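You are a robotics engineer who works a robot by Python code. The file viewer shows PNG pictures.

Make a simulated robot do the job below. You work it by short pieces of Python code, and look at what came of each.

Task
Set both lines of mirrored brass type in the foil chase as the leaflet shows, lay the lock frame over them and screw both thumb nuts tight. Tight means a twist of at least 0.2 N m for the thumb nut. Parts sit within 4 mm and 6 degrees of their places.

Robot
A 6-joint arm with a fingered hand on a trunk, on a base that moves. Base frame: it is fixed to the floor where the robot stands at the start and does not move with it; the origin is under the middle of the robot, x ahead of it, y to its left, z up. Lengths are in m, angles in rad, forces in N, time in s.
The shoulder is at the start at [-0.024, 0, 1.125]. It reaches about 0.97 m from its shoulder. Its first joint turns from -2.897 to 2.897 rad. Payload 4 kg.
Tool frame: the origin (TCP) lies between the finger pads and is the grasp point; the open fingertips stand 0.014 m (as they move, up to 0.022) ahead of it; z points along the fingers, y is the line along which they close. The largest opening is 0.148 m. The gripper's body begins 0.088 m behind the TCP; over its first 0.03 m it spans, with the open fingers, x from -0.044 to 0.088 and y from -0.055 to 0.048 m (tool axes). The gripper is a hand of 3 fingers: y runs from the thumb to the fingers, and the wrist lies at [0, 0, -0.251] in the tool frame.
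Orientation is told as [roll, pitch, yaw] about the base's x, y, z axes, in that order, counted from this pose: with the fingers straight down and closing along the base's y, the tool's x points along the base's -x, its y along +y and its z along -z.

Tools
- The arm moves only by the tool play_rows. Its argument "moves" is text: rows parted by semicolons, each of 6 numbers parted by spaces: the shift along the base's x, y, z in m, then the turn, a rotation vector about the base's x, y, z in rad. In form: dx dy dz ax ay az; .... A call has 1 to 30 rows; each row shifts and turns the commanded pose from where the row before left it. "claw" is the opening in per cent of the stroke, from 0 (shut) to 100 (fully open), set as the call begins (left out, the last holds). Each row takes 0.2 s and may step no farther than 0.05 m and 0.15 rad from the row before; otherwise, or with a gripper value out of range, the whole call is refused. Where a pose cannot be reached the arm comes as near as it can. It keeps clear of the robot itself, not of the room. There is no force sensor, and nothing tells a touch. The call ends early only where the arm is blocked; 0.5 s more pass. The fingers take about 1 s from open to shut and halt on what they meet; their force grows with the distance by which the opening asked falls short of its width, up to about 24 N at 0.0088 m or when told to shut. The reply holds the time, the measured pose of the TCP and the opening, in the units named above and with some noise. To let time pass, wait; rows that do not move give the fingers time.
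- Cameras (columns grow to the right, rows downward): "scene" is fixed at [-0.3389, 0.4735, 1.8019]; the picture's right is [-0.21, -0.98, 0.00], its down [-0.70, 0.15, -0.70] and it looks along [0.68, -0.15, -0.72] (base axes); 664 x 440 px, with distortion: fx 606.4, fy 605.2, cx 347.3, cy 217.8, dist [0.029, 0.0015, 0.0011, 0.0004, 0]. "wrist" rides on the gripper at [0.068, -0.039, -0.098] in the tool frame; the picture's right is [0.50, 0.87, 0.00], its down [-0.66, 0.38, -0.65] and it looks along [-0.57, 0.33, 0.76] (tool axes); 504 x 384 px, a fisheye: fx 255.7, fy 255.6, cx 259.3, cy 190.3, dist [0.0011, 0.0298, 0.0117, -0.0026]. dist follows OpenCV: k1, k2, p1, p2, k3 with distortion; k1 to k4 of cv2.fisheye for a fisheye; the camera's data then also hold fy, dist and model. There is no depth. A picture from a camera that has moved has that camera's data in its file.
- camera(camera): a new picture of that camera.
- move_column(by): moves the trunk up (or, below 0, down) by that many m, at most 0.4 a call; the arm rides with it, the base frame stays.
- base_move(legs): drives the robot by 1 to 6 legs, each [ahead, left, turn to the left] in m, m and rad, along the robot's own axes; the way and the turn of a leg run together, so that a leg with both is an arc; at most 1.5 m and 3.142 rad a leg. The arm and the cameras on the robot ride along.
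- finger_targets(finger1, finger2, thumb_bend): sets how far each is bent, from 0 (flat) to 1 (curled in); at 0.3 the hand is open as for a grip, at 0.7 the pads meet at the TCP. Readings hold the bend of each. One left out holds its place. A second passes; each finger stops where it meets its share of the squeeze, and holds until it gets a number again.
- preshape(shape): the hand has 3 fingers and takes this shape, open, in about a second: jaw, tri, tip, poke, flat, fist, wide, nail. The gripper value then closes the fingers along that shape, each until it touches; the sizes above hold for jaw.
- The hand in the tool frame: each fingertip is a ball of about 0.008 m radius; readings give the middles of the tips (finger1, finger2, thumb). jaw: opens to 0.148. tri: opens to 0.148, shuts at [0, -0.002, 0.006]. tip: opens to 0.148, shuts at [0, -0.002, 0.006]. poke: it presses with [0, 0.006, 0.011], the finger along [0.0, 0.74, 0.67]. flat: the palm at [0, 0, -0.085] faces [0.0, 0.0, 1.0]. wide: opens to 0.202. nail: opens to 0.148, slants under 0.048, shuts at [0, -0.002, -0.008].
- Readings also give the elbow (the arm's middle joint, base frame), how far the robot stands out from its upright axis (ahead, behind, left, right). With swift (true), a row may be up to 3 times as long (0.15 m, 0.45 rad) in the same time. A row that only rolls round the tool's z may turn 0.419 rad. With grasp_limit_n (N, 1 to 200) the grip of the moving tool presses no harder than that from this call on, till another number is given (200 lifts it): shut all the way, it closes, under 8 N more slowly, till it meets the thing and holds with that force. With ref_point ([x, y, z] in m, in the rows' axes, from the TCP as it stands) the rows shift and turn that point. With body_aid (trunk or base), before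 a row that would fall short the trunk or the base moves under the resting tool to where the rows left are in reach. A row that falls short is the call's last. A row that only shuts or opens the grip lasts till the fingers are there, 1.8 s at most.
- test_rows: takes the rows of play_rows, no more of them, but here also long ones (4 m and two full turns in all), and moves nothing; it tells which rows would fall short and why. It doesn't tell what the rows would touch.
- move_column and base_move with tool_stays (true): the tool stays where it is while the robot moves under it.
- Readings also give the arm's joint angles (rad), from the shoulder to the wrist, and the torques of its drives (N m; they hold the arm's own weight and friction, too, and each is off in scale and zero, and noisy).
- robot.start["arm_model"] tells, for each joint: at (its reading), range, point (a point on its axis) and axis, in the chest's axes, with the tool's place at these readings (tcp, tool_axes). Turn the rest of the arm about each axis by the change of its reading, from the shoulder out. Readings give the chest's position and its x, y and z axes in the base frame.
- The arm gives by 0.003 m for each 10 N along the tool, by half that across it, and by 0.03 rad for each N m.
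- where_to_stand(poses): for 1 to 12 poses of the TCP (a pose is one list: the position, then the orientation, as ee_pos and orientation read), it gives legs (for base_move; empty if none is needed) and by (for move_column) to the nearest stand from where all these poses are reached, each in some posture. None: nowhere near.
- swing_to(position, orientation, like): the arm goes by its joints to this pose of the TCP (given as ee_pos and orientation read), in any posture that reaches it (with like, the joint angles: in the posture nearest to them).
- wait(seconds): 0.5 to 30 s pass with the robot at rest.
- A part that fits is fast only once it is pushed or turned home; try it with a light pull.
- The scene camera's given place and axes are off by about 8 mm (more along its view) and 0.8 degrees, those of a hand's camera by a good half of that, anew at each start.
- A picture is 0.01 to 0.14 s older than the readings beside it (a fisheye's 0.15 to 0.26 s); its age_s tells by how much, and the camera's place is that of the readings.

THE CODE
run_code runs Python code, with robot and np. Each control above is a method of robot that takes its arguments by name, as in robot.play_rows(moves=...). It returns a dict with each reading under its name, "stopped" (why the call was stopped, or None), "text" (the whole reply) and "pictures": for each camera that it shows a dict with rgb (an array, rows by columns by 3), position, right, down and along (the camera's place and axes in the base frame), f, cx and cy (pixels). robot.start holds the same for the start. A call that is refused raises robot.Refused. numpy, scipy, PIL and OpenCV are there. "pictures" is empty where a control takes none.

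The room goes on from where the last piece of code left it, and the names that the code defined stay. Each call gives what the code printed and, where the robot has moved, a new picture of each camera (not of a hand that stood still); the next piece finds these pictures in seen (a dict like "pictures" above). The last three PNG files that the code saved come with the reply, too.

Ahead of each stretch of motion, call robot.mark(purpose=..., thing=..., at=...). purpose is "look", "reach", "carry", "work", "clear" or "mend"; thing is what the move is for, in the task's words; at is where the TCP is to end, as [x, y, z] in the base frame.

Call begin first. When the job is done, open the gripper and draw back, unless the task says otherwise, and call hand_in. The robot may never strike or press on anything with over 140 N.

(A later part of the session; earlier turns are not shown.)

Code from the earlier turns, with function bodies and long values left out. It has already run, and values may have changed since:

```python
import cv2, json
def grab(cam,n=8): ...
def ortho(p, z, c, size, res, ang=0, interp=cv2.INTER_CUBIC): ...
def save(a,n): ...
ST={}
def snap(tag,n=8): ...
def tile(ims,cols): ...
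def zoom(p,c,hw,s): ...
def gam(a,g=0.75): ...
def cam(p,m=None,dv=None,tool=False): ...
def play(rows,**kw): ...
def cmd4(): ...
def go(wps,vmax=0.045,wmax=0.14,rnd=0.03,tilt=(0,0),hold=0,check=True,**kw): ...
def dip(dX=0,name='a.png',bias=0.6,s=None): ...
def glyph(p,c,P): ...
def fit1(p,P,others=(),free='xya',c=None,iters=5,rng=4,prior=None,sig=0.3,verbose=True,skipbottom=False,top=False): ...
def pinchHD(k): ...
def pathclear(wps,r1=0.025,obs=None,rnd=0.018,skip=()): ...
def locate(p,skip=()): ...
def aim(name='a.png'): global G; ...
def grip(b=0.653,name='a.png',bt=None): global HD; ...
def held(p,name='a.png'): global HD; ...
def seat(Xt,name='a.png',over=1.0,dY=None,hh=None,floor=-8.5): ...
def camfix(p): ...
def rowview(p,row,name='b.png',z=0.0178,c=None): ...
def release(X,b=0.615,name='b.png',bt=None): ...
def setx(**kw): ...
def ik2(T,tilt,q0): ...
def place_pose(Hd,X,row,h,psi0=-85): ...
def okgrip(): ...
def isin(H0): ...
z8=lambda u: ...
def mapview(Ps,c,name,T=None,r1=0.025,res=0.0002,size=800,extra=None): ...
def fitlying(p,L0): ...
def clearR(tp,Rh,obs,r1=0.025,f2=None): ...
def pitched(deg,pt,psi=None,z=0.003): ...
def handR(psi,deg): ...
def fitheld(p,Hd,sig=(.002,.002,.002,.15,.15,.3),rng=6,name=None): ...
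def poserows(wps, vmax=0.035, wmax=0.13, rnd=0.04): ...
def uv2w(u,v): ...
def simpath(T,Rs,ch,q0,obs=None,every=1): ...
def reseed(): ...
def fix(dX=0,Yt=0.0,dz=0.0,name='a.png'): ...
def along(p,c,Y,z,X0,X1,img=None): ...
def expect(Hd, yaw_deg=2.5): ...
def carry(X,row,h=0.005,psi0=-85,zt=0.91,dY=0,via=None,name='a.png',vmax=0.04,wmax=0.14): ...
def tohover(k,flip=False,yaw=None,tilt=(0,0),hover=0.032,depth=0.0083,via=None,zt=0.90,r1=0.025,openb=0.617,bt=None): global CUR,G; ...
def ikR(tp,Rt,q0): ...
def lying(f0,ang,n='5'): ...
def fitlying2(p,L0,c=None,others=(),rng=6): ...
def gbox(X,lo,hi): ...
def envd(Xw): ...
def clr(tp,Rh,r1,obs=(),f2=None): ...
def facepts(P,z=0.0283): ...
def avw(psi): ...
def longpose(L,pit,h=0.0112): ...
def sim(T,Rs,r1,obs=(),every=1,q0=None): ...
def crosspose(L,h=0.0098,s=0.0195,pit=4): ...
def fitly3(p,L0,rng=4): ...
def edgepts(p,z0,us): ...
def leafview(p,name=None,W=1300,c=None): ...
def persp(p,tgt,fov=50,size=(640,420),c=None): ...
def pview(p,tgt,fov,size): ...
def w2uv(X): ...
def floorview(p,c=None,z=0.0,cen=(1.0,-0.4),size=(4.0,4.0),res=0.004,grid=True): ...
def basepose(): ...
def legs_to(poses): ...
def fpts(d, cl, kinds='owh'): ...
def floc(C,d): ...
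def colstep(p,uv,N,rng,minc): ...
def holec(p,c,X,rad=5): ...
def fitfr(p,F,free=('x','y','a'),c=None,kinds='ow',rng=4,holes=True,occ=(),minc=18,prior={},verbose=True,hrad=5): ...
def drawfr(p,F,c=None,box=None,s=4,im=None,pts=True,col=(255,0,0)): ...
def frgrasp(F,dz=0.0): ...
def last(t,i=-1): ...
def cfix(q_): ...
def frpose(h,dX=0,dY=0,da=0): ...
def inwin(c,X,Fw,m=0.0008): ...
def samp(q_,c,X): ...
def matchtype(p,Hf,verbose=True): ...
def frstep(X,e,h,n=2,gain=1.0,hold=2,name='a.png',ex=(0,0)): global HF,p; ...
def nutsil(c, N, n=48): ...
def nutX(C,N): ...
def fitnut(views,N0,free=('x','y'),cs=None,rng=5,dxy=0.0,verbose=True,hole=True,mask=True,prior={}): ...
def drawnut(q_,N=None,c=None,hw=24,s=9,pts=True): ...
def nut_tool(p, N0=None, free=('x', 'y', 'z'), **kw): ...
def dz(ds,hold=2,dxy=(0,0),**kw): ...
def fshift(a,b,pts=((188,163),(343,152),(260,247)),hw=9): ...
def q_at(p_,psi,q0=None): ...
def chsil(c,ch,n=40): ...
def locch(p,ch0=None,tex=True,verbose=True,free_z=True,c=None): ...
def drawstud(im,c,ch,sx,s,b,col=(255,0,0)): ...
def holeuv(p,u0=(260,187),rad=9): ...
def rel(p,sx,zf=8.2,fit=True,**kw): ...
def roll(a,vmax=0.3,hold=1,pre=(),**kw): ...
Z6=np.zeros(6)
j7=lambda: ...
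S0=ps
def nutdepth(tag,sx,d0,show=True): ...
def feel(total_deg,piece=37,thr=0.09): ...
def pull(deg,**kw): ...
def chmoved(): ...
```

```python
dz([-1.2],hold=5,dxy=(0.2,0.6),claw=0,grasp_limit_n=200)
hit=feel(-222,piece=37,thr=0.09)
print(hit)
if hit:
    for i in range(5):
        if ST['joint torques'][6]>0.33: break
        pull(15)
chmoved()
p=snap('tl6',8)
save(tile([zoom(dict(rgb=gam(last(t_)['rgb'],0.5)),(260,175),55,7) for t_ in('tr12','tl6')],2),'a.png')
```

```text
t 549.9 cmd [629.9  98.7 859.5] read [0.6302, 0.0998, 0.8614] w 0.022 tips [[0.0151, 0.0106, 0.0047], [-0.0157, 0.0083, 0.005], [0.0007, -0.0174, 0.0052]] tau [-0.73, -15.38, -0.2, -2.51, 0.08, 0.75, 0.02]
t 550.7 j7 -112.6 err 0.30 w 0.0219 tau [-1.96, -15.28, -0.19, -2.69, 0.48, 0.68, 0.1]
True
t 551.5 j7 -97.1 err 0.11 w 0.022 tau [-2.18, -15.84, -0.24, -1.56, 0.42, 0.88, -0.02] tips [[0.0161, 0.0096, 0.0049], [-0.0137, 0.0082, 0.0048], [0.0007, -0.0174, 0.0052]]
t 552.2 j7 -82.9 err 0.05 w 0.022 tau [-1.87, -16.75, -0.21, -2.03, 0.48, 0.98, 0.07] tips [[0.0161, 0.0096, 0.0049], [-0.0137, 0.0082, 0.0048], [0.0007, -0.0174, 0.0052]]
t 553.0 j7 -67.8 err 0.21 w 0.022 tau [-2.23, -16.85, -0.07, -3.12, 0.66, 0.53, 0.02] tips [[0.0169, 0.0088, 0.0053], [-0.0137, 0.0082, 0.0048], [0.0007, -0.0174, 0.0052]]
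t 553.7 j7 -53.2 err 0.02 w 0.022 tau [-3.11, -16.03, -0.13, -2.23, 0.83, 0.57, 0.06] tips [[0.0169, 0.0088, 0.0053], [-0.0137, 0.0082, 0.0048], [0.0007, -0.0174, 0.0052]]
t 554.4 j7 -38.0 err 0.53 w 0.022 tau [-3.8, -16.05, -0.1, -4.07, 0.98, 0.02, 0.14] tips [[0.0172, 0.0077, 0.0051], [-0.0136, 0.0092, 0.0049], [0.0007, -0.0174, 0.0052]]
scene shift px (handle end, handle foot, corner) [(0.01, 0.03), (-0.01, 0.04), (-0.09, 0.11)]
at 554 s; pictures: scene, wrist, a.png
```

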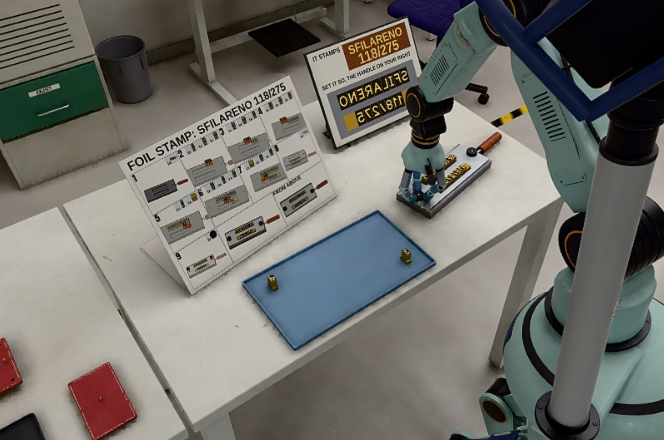

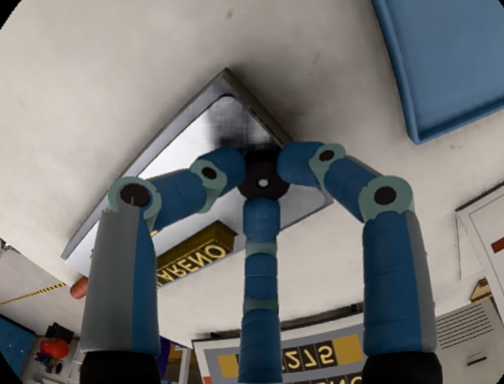

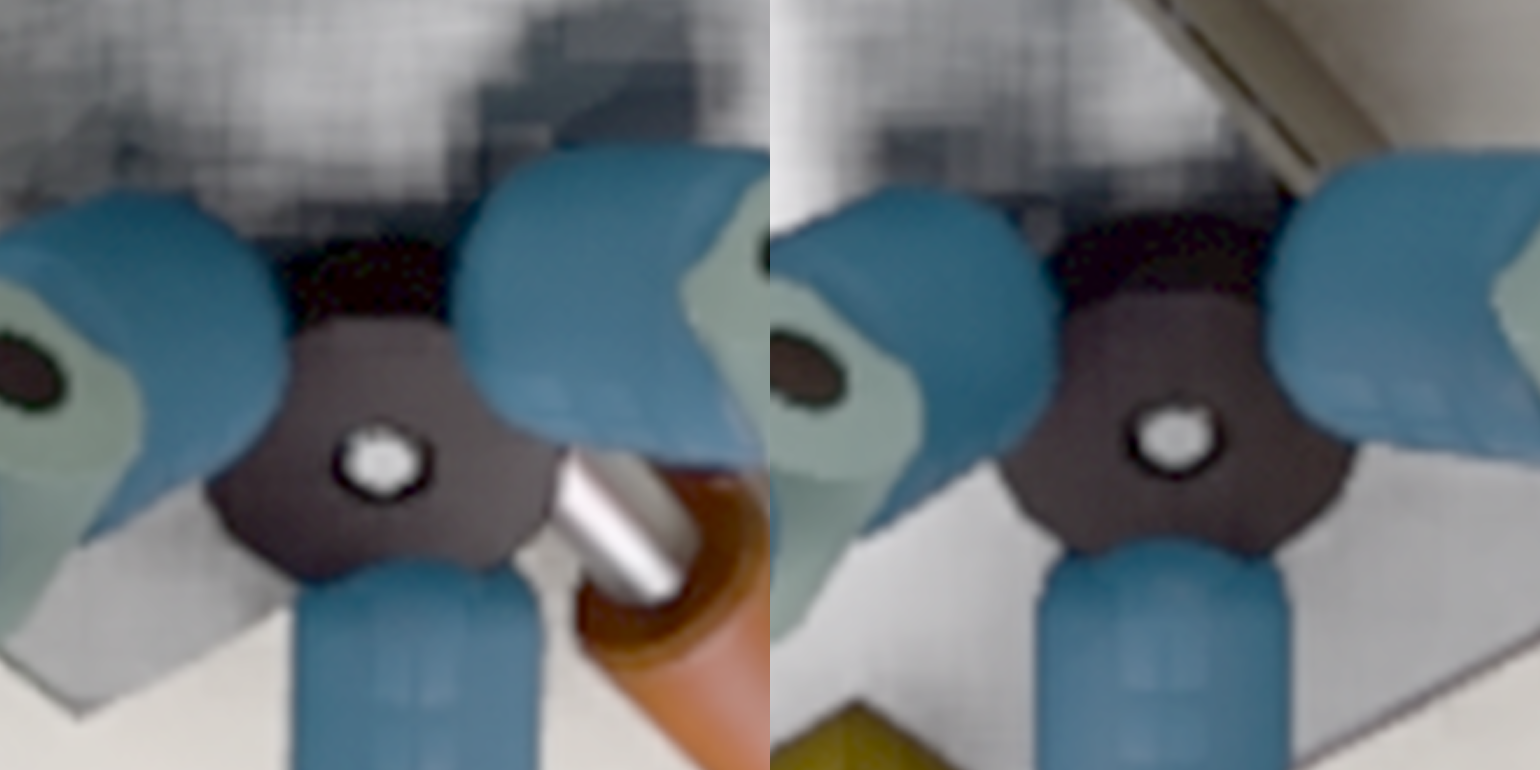

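```python
r=play([np.r_[0.00025,-0.0007,0,0,0,-0.14],np.r_[0,0,0,0,0,-0.16]]); print('j7 %.1f'%j7(),r['joint torques'],r['fingertips'])
for i in range(5):
    if ST['joint torques'][6]>0.34: break
    pull(15)
chmoved()
p=snap('tl7',8)
save(tile([zoom(dict(rgb=gam(last(t_)['rgb'],0.5)),(260,175),55,7) for t_ in('tr12','tl7')],2),'a.png')
```

```text
j7 -21.5 [-3.0, -16.75, -0.22, -4.82, 0.98, -0.48, 0.16] [[0.0172, 0.0077, 0.0051], [-0.0125, 0.0084, 0.0047], [0.0007, -0.0174, 0.0052]]
t 556.1 j7 -6.6 err 0.80 w 0.0222 tau [-2.54, -17.1, -0.05, -4.85, 0.9, -0.83, 0.22] tips [[0.0178, 0.0082, 0.0051], [-0.0129, 0.0105, 0.0057], [0.0007, -0.0174, 0.0052]]
t 557.0 j7 9.2 err 0.62 w 0.0217 tau [-0.29, -16.47, 0.0, -5.14, 0.26, -0.66, 0.19] tips [[0.017, 0.0046, 0.0053], [-0.013, 0.0116, 0.0049], [-0.0001, -0.0162, 0.0047]]
t 557.9 j7 23.7 err 0.89 w 0.0217 tau [1.22, -17.28, 0.0, -4.74, 0.12, -0.53, 0.36] tips [[0.017, 0.0046, 0.0053], [-0.0134, 0.0128, 0.0039], [-0.0001, -0.0162, 0.0047]]
scene shift px (handle end, handle foot, corner) [(-0.01, 0.02), (-0.01, 0.04), (-0.1, 0.1)]
at 558 s; pictures: scene, wrist, a.png
```

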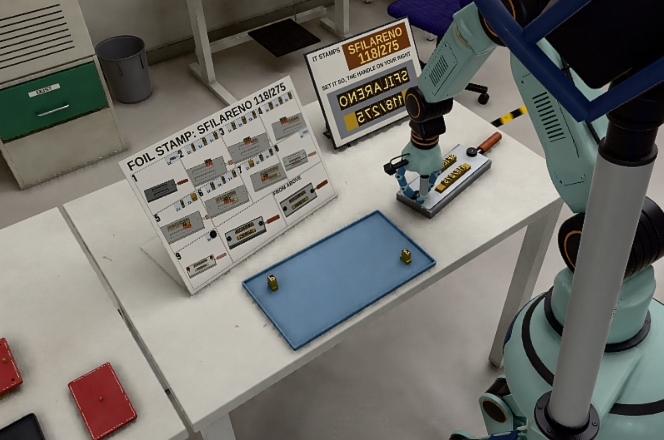

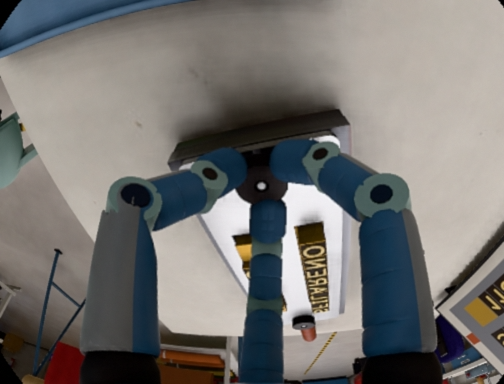

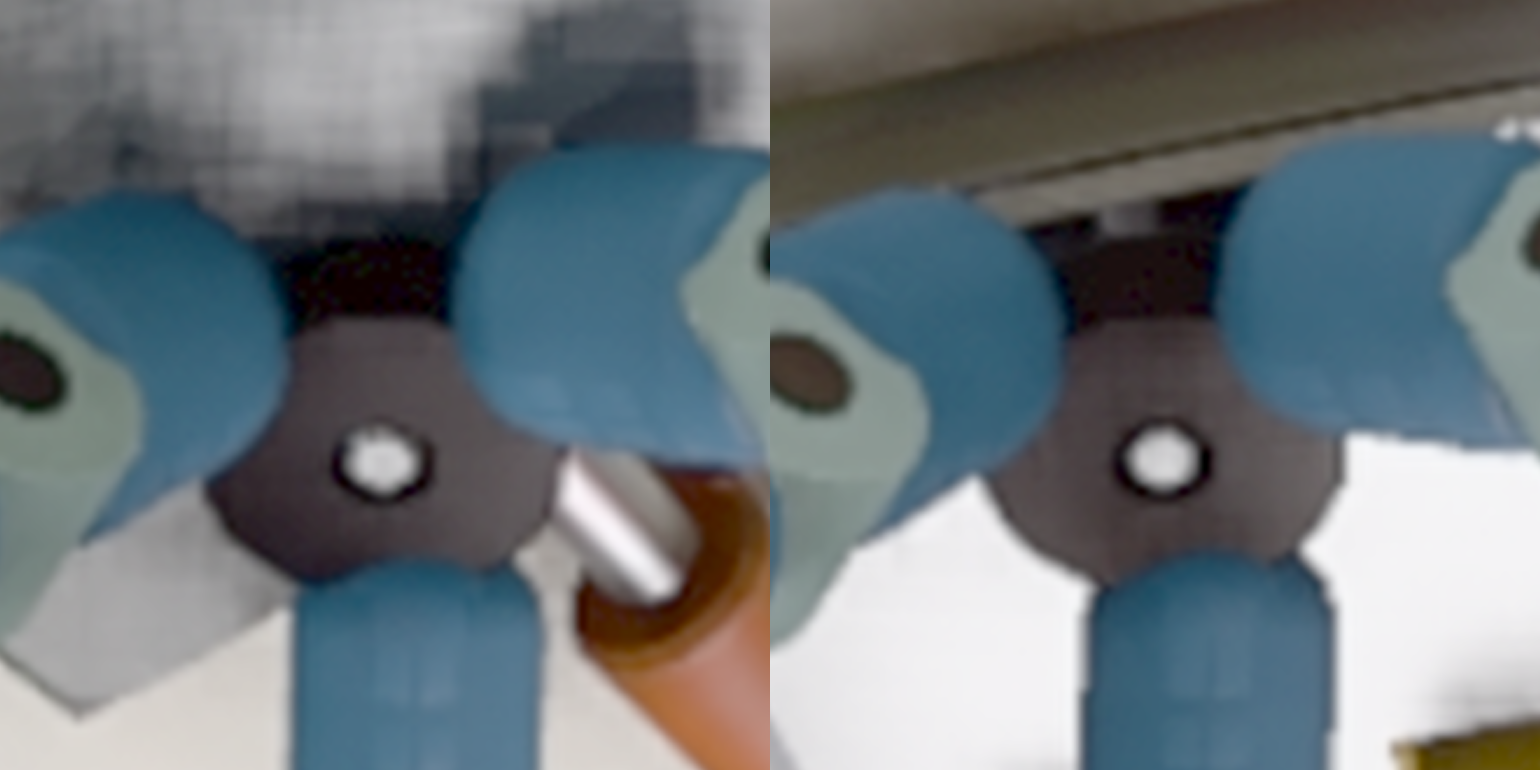

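```python
tq=pull(15)
p=snap('tl8',8); chmoved()
save(tile([zoom(dict(rgb=gam(last(t_)['rgb'],0.5)),(260,175),55,7) for t_ in('tl7','tl8')],2),'a.png')
```

```text
t 558.8 j7 38.9 err 1.17 w 0.0218 tau [1.76, -15.35, -0.13, -2.78, 0.05, 0.36, 0.56] tips [[0.0163, 0.0052, 0.0036], [-0.0134, 0.0115, 0.0056], [-0.0001, -0.0162, 0.0047]]
scene shift px (handle end, handle foot, corner) [(-0.04, 0.01), (-0.01, 0.03), (-0.09, 0.12)]
at 559 s; pictures: scene, wrist, a.png
```

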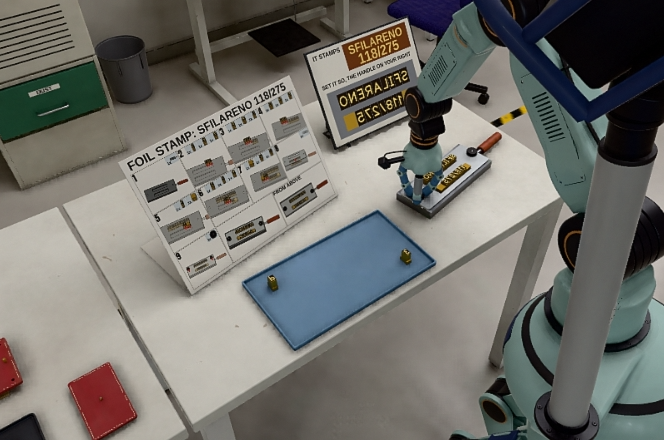

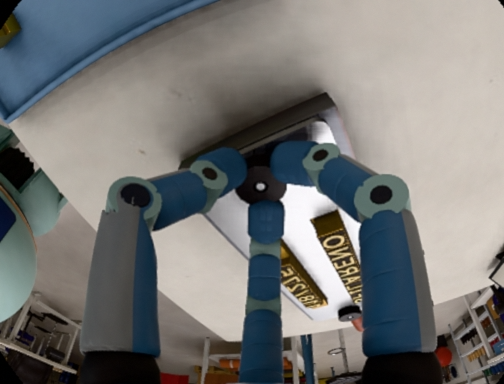

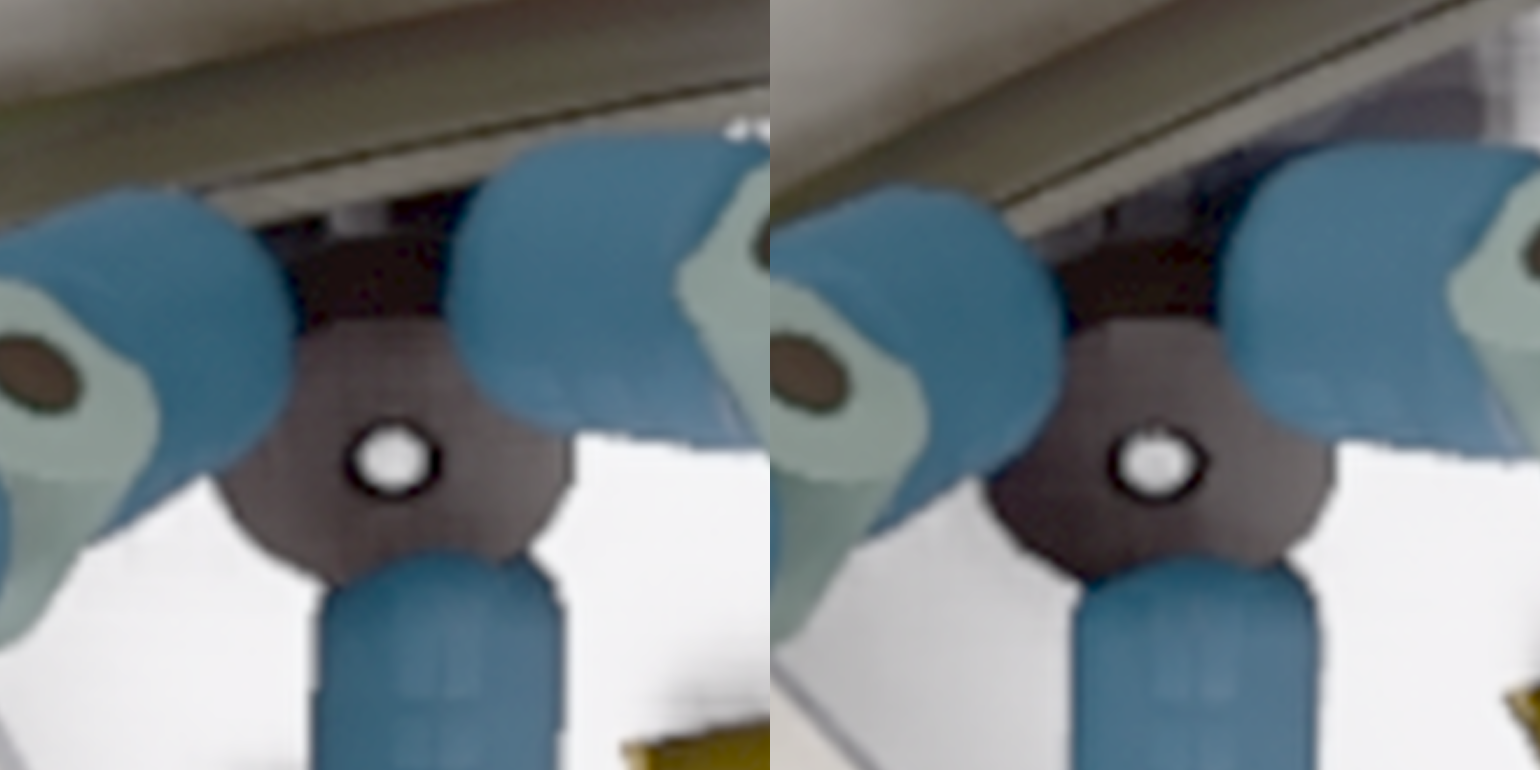

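```python
c0=cmd4()
robot.mark(purpose='clear',thing='thumb nut (left)',at=[0.575,0.075,1.02])
rows=[Z6]+[np.r_[0,0,d,0,0,0] for d in(.010,.018,.020)]
r=play(rows,claw=26); print(r['ee_pos'],r['joint torques'])
c0=cmd4()
go([[c0[0]-.008,c0[1]-.004,0.96,c0[3]+.1],[0.575,0.075,1.02,c0[3]+0.45]],claw=100,hold=2,rnd=0.03)
p=snap('end',10); S1=grab('scene',10); print(ST['width'])
save(cv2.resize(gam(p['rgb']),None,fx=2.4,fy=2.4,interpolation=cv2.INTER_CUBIC),'a.png')
save(zoom(dict(rgb=gam(S1['rgb'])),(450,175),62,8),'b.png')
print(fshift(S0,S1,pts=((497,136),(485,147),(402,197),(432,211),(272,284),(405,257),(360,125),(200,200)),hw=7))
```

```text
[0.628, 0.0976, 0.9067] [-0.35, -16.2, -0.2, -4.85, -0.05, 0.05, 0.03]
t 562.2 pos [0.5748, 0.0755, 1.0221] ori [-0.001, 0.001, -1.541] read-cmd [-0.2  0.5  2.1] q [ 19.   6. 120.   4.  47.  14.]
0.1465
[(0.01, 0.06), (-0.03, 0.06), (-0.09, -0.07), (-0.1, 0.02), (-0.01, -0.02), (-0.03, 0.03), (-0.01, -0.01), (-0.0, 0.0)]
at 562 s; pictures: scene, wrist, a.png, b.png
```

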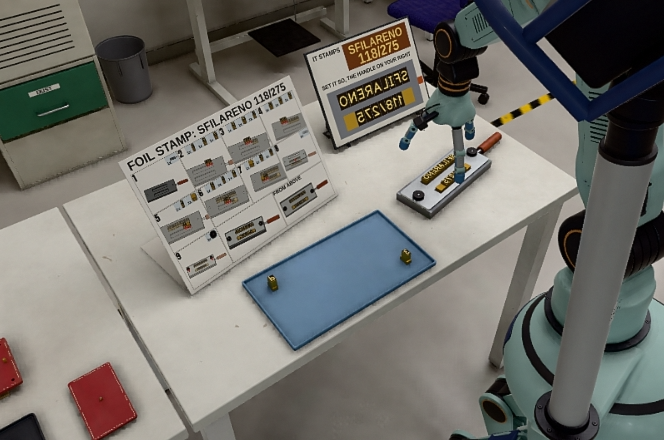

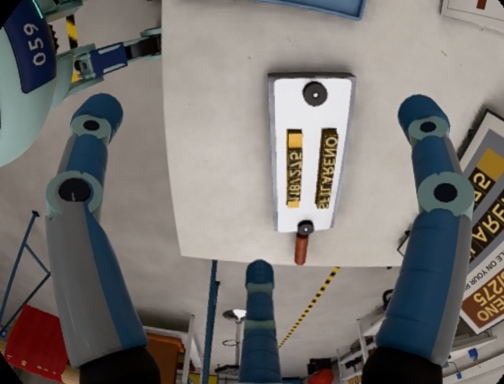

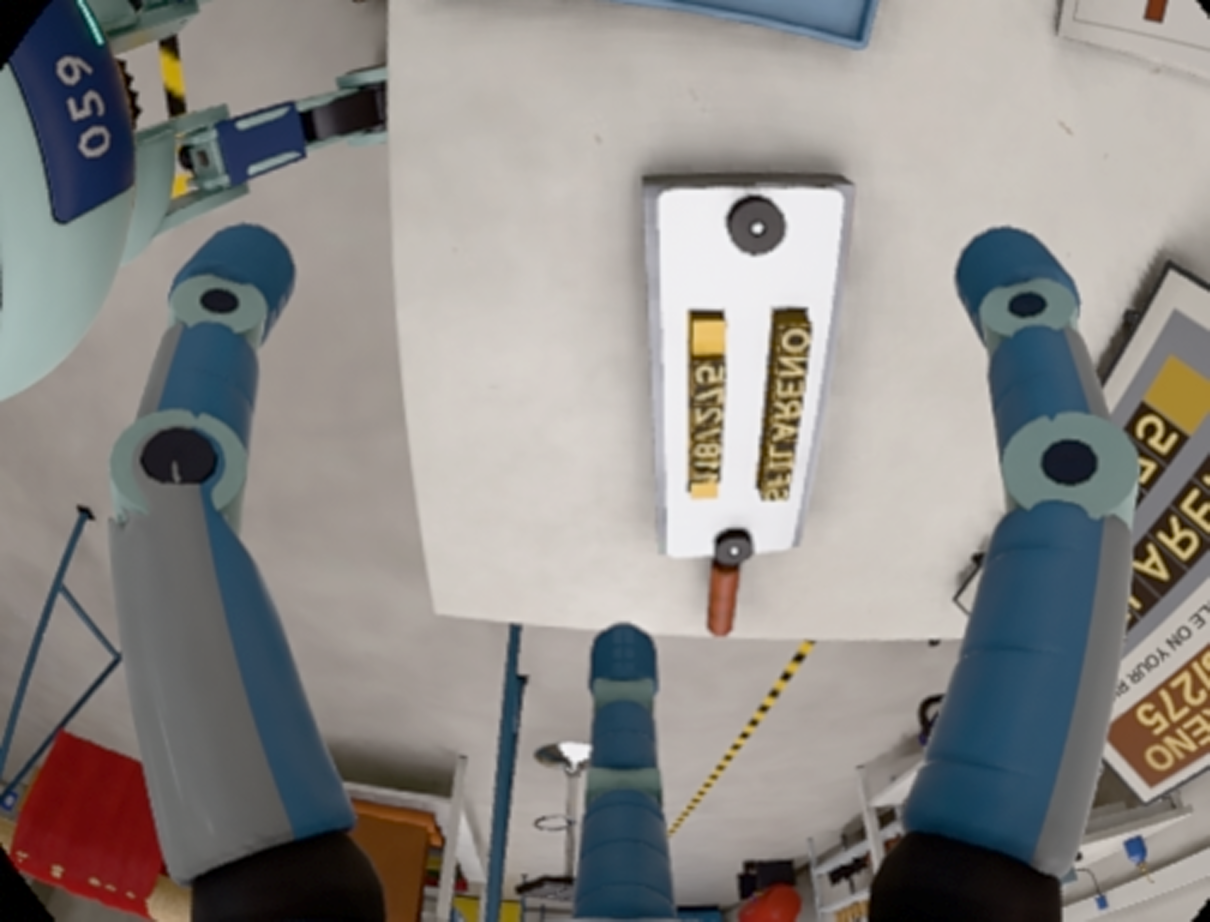

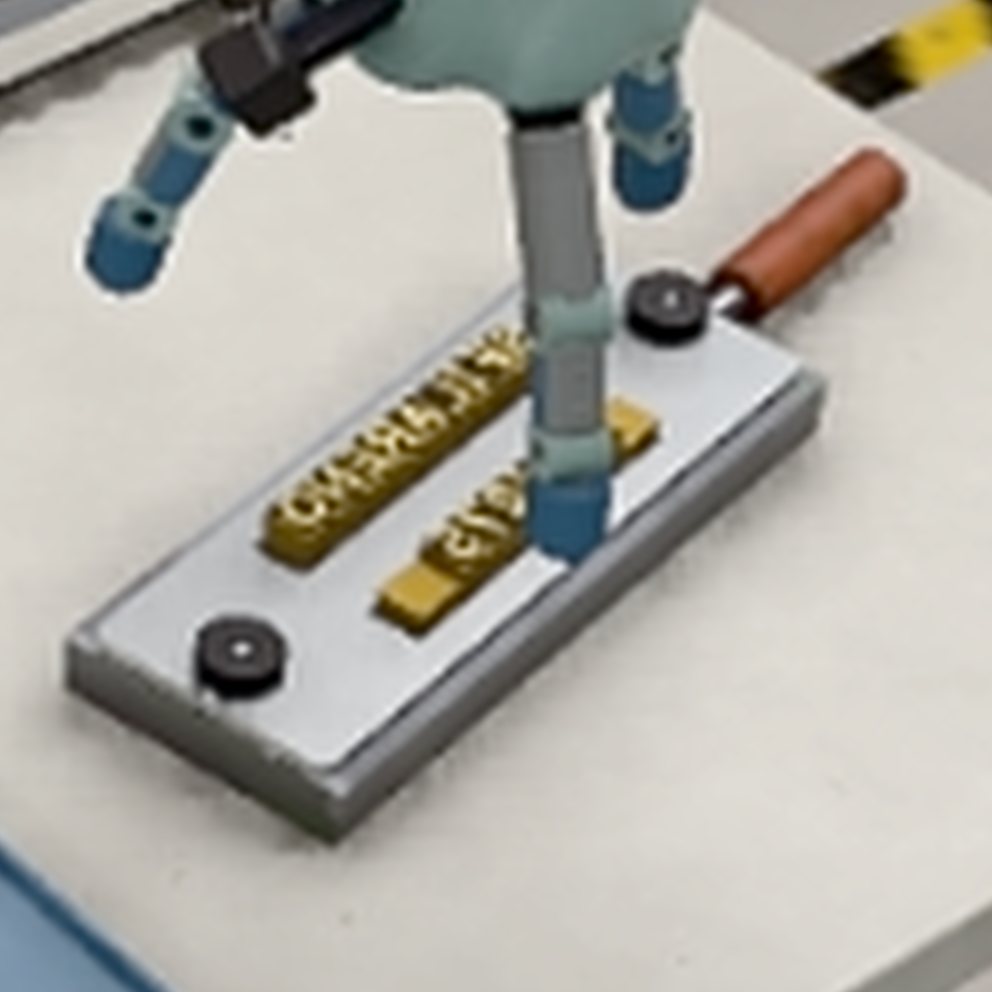

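```python
p=last('end'); ch=locch(p); c=cam(p)
A=gam(ortho(c,ch['o'][2]+0.0193,ch['o'],(0.30,0.12),0.00025,ang=ch['a']))
B=cv2.warpAffine(gam(S1['rgb']),cv2.getRotationMatrix2D((375,98),-21,9)+np.array([[0,0,600-375],[0,0,240-98]]),(1200,480),flags=cv2.INTER_CUBIC)
save(tile([A,B],1),'a.png')
```

```text
chase n 128 67367 rms 0.46 ncc 0.11 shift [ 7.83 -3.09 -2.26] 0.66 sd [0.26 0.11 0.34 0.15]
at 562 s; pictures: a.png
```

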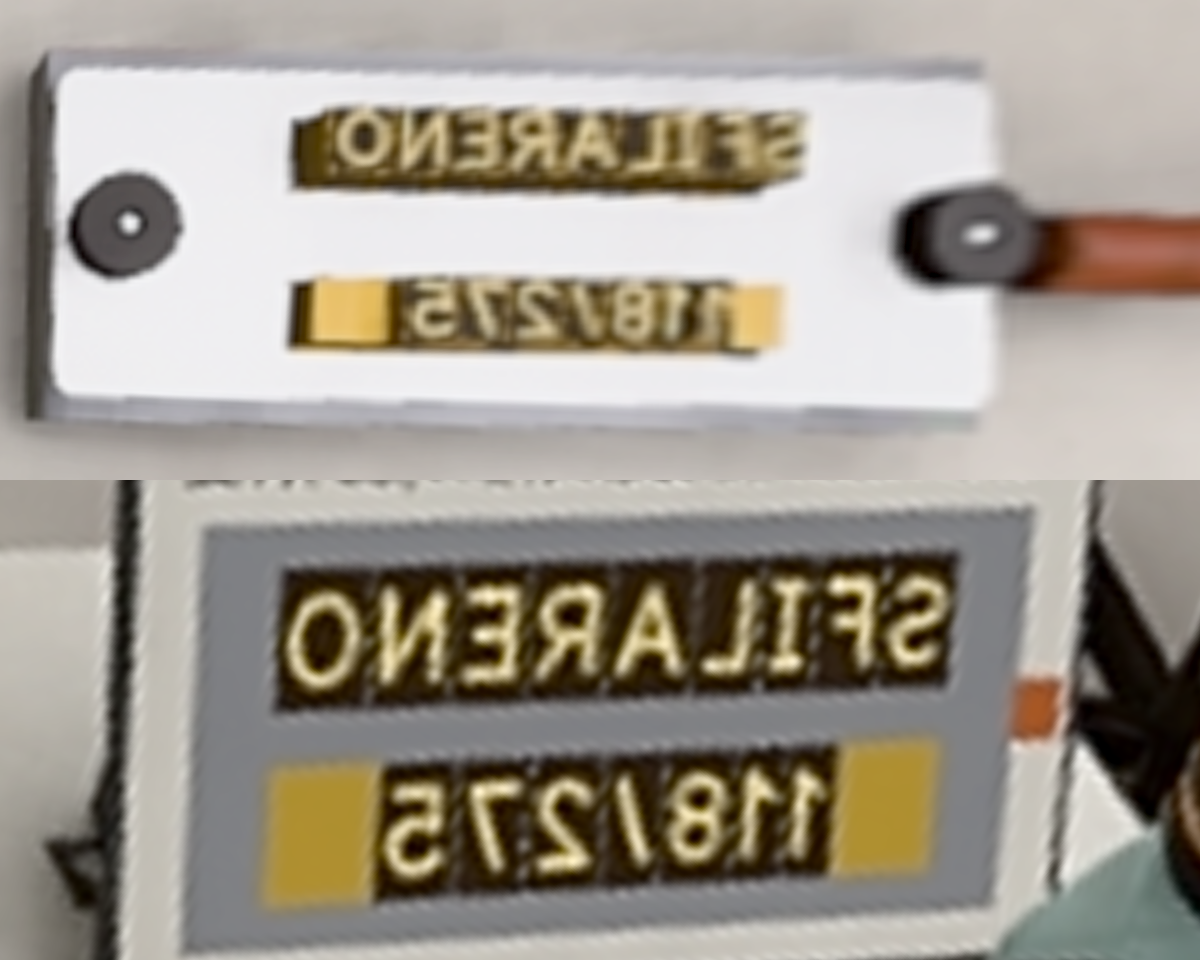

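Request:
hand_in()

```text
Handed in.
```

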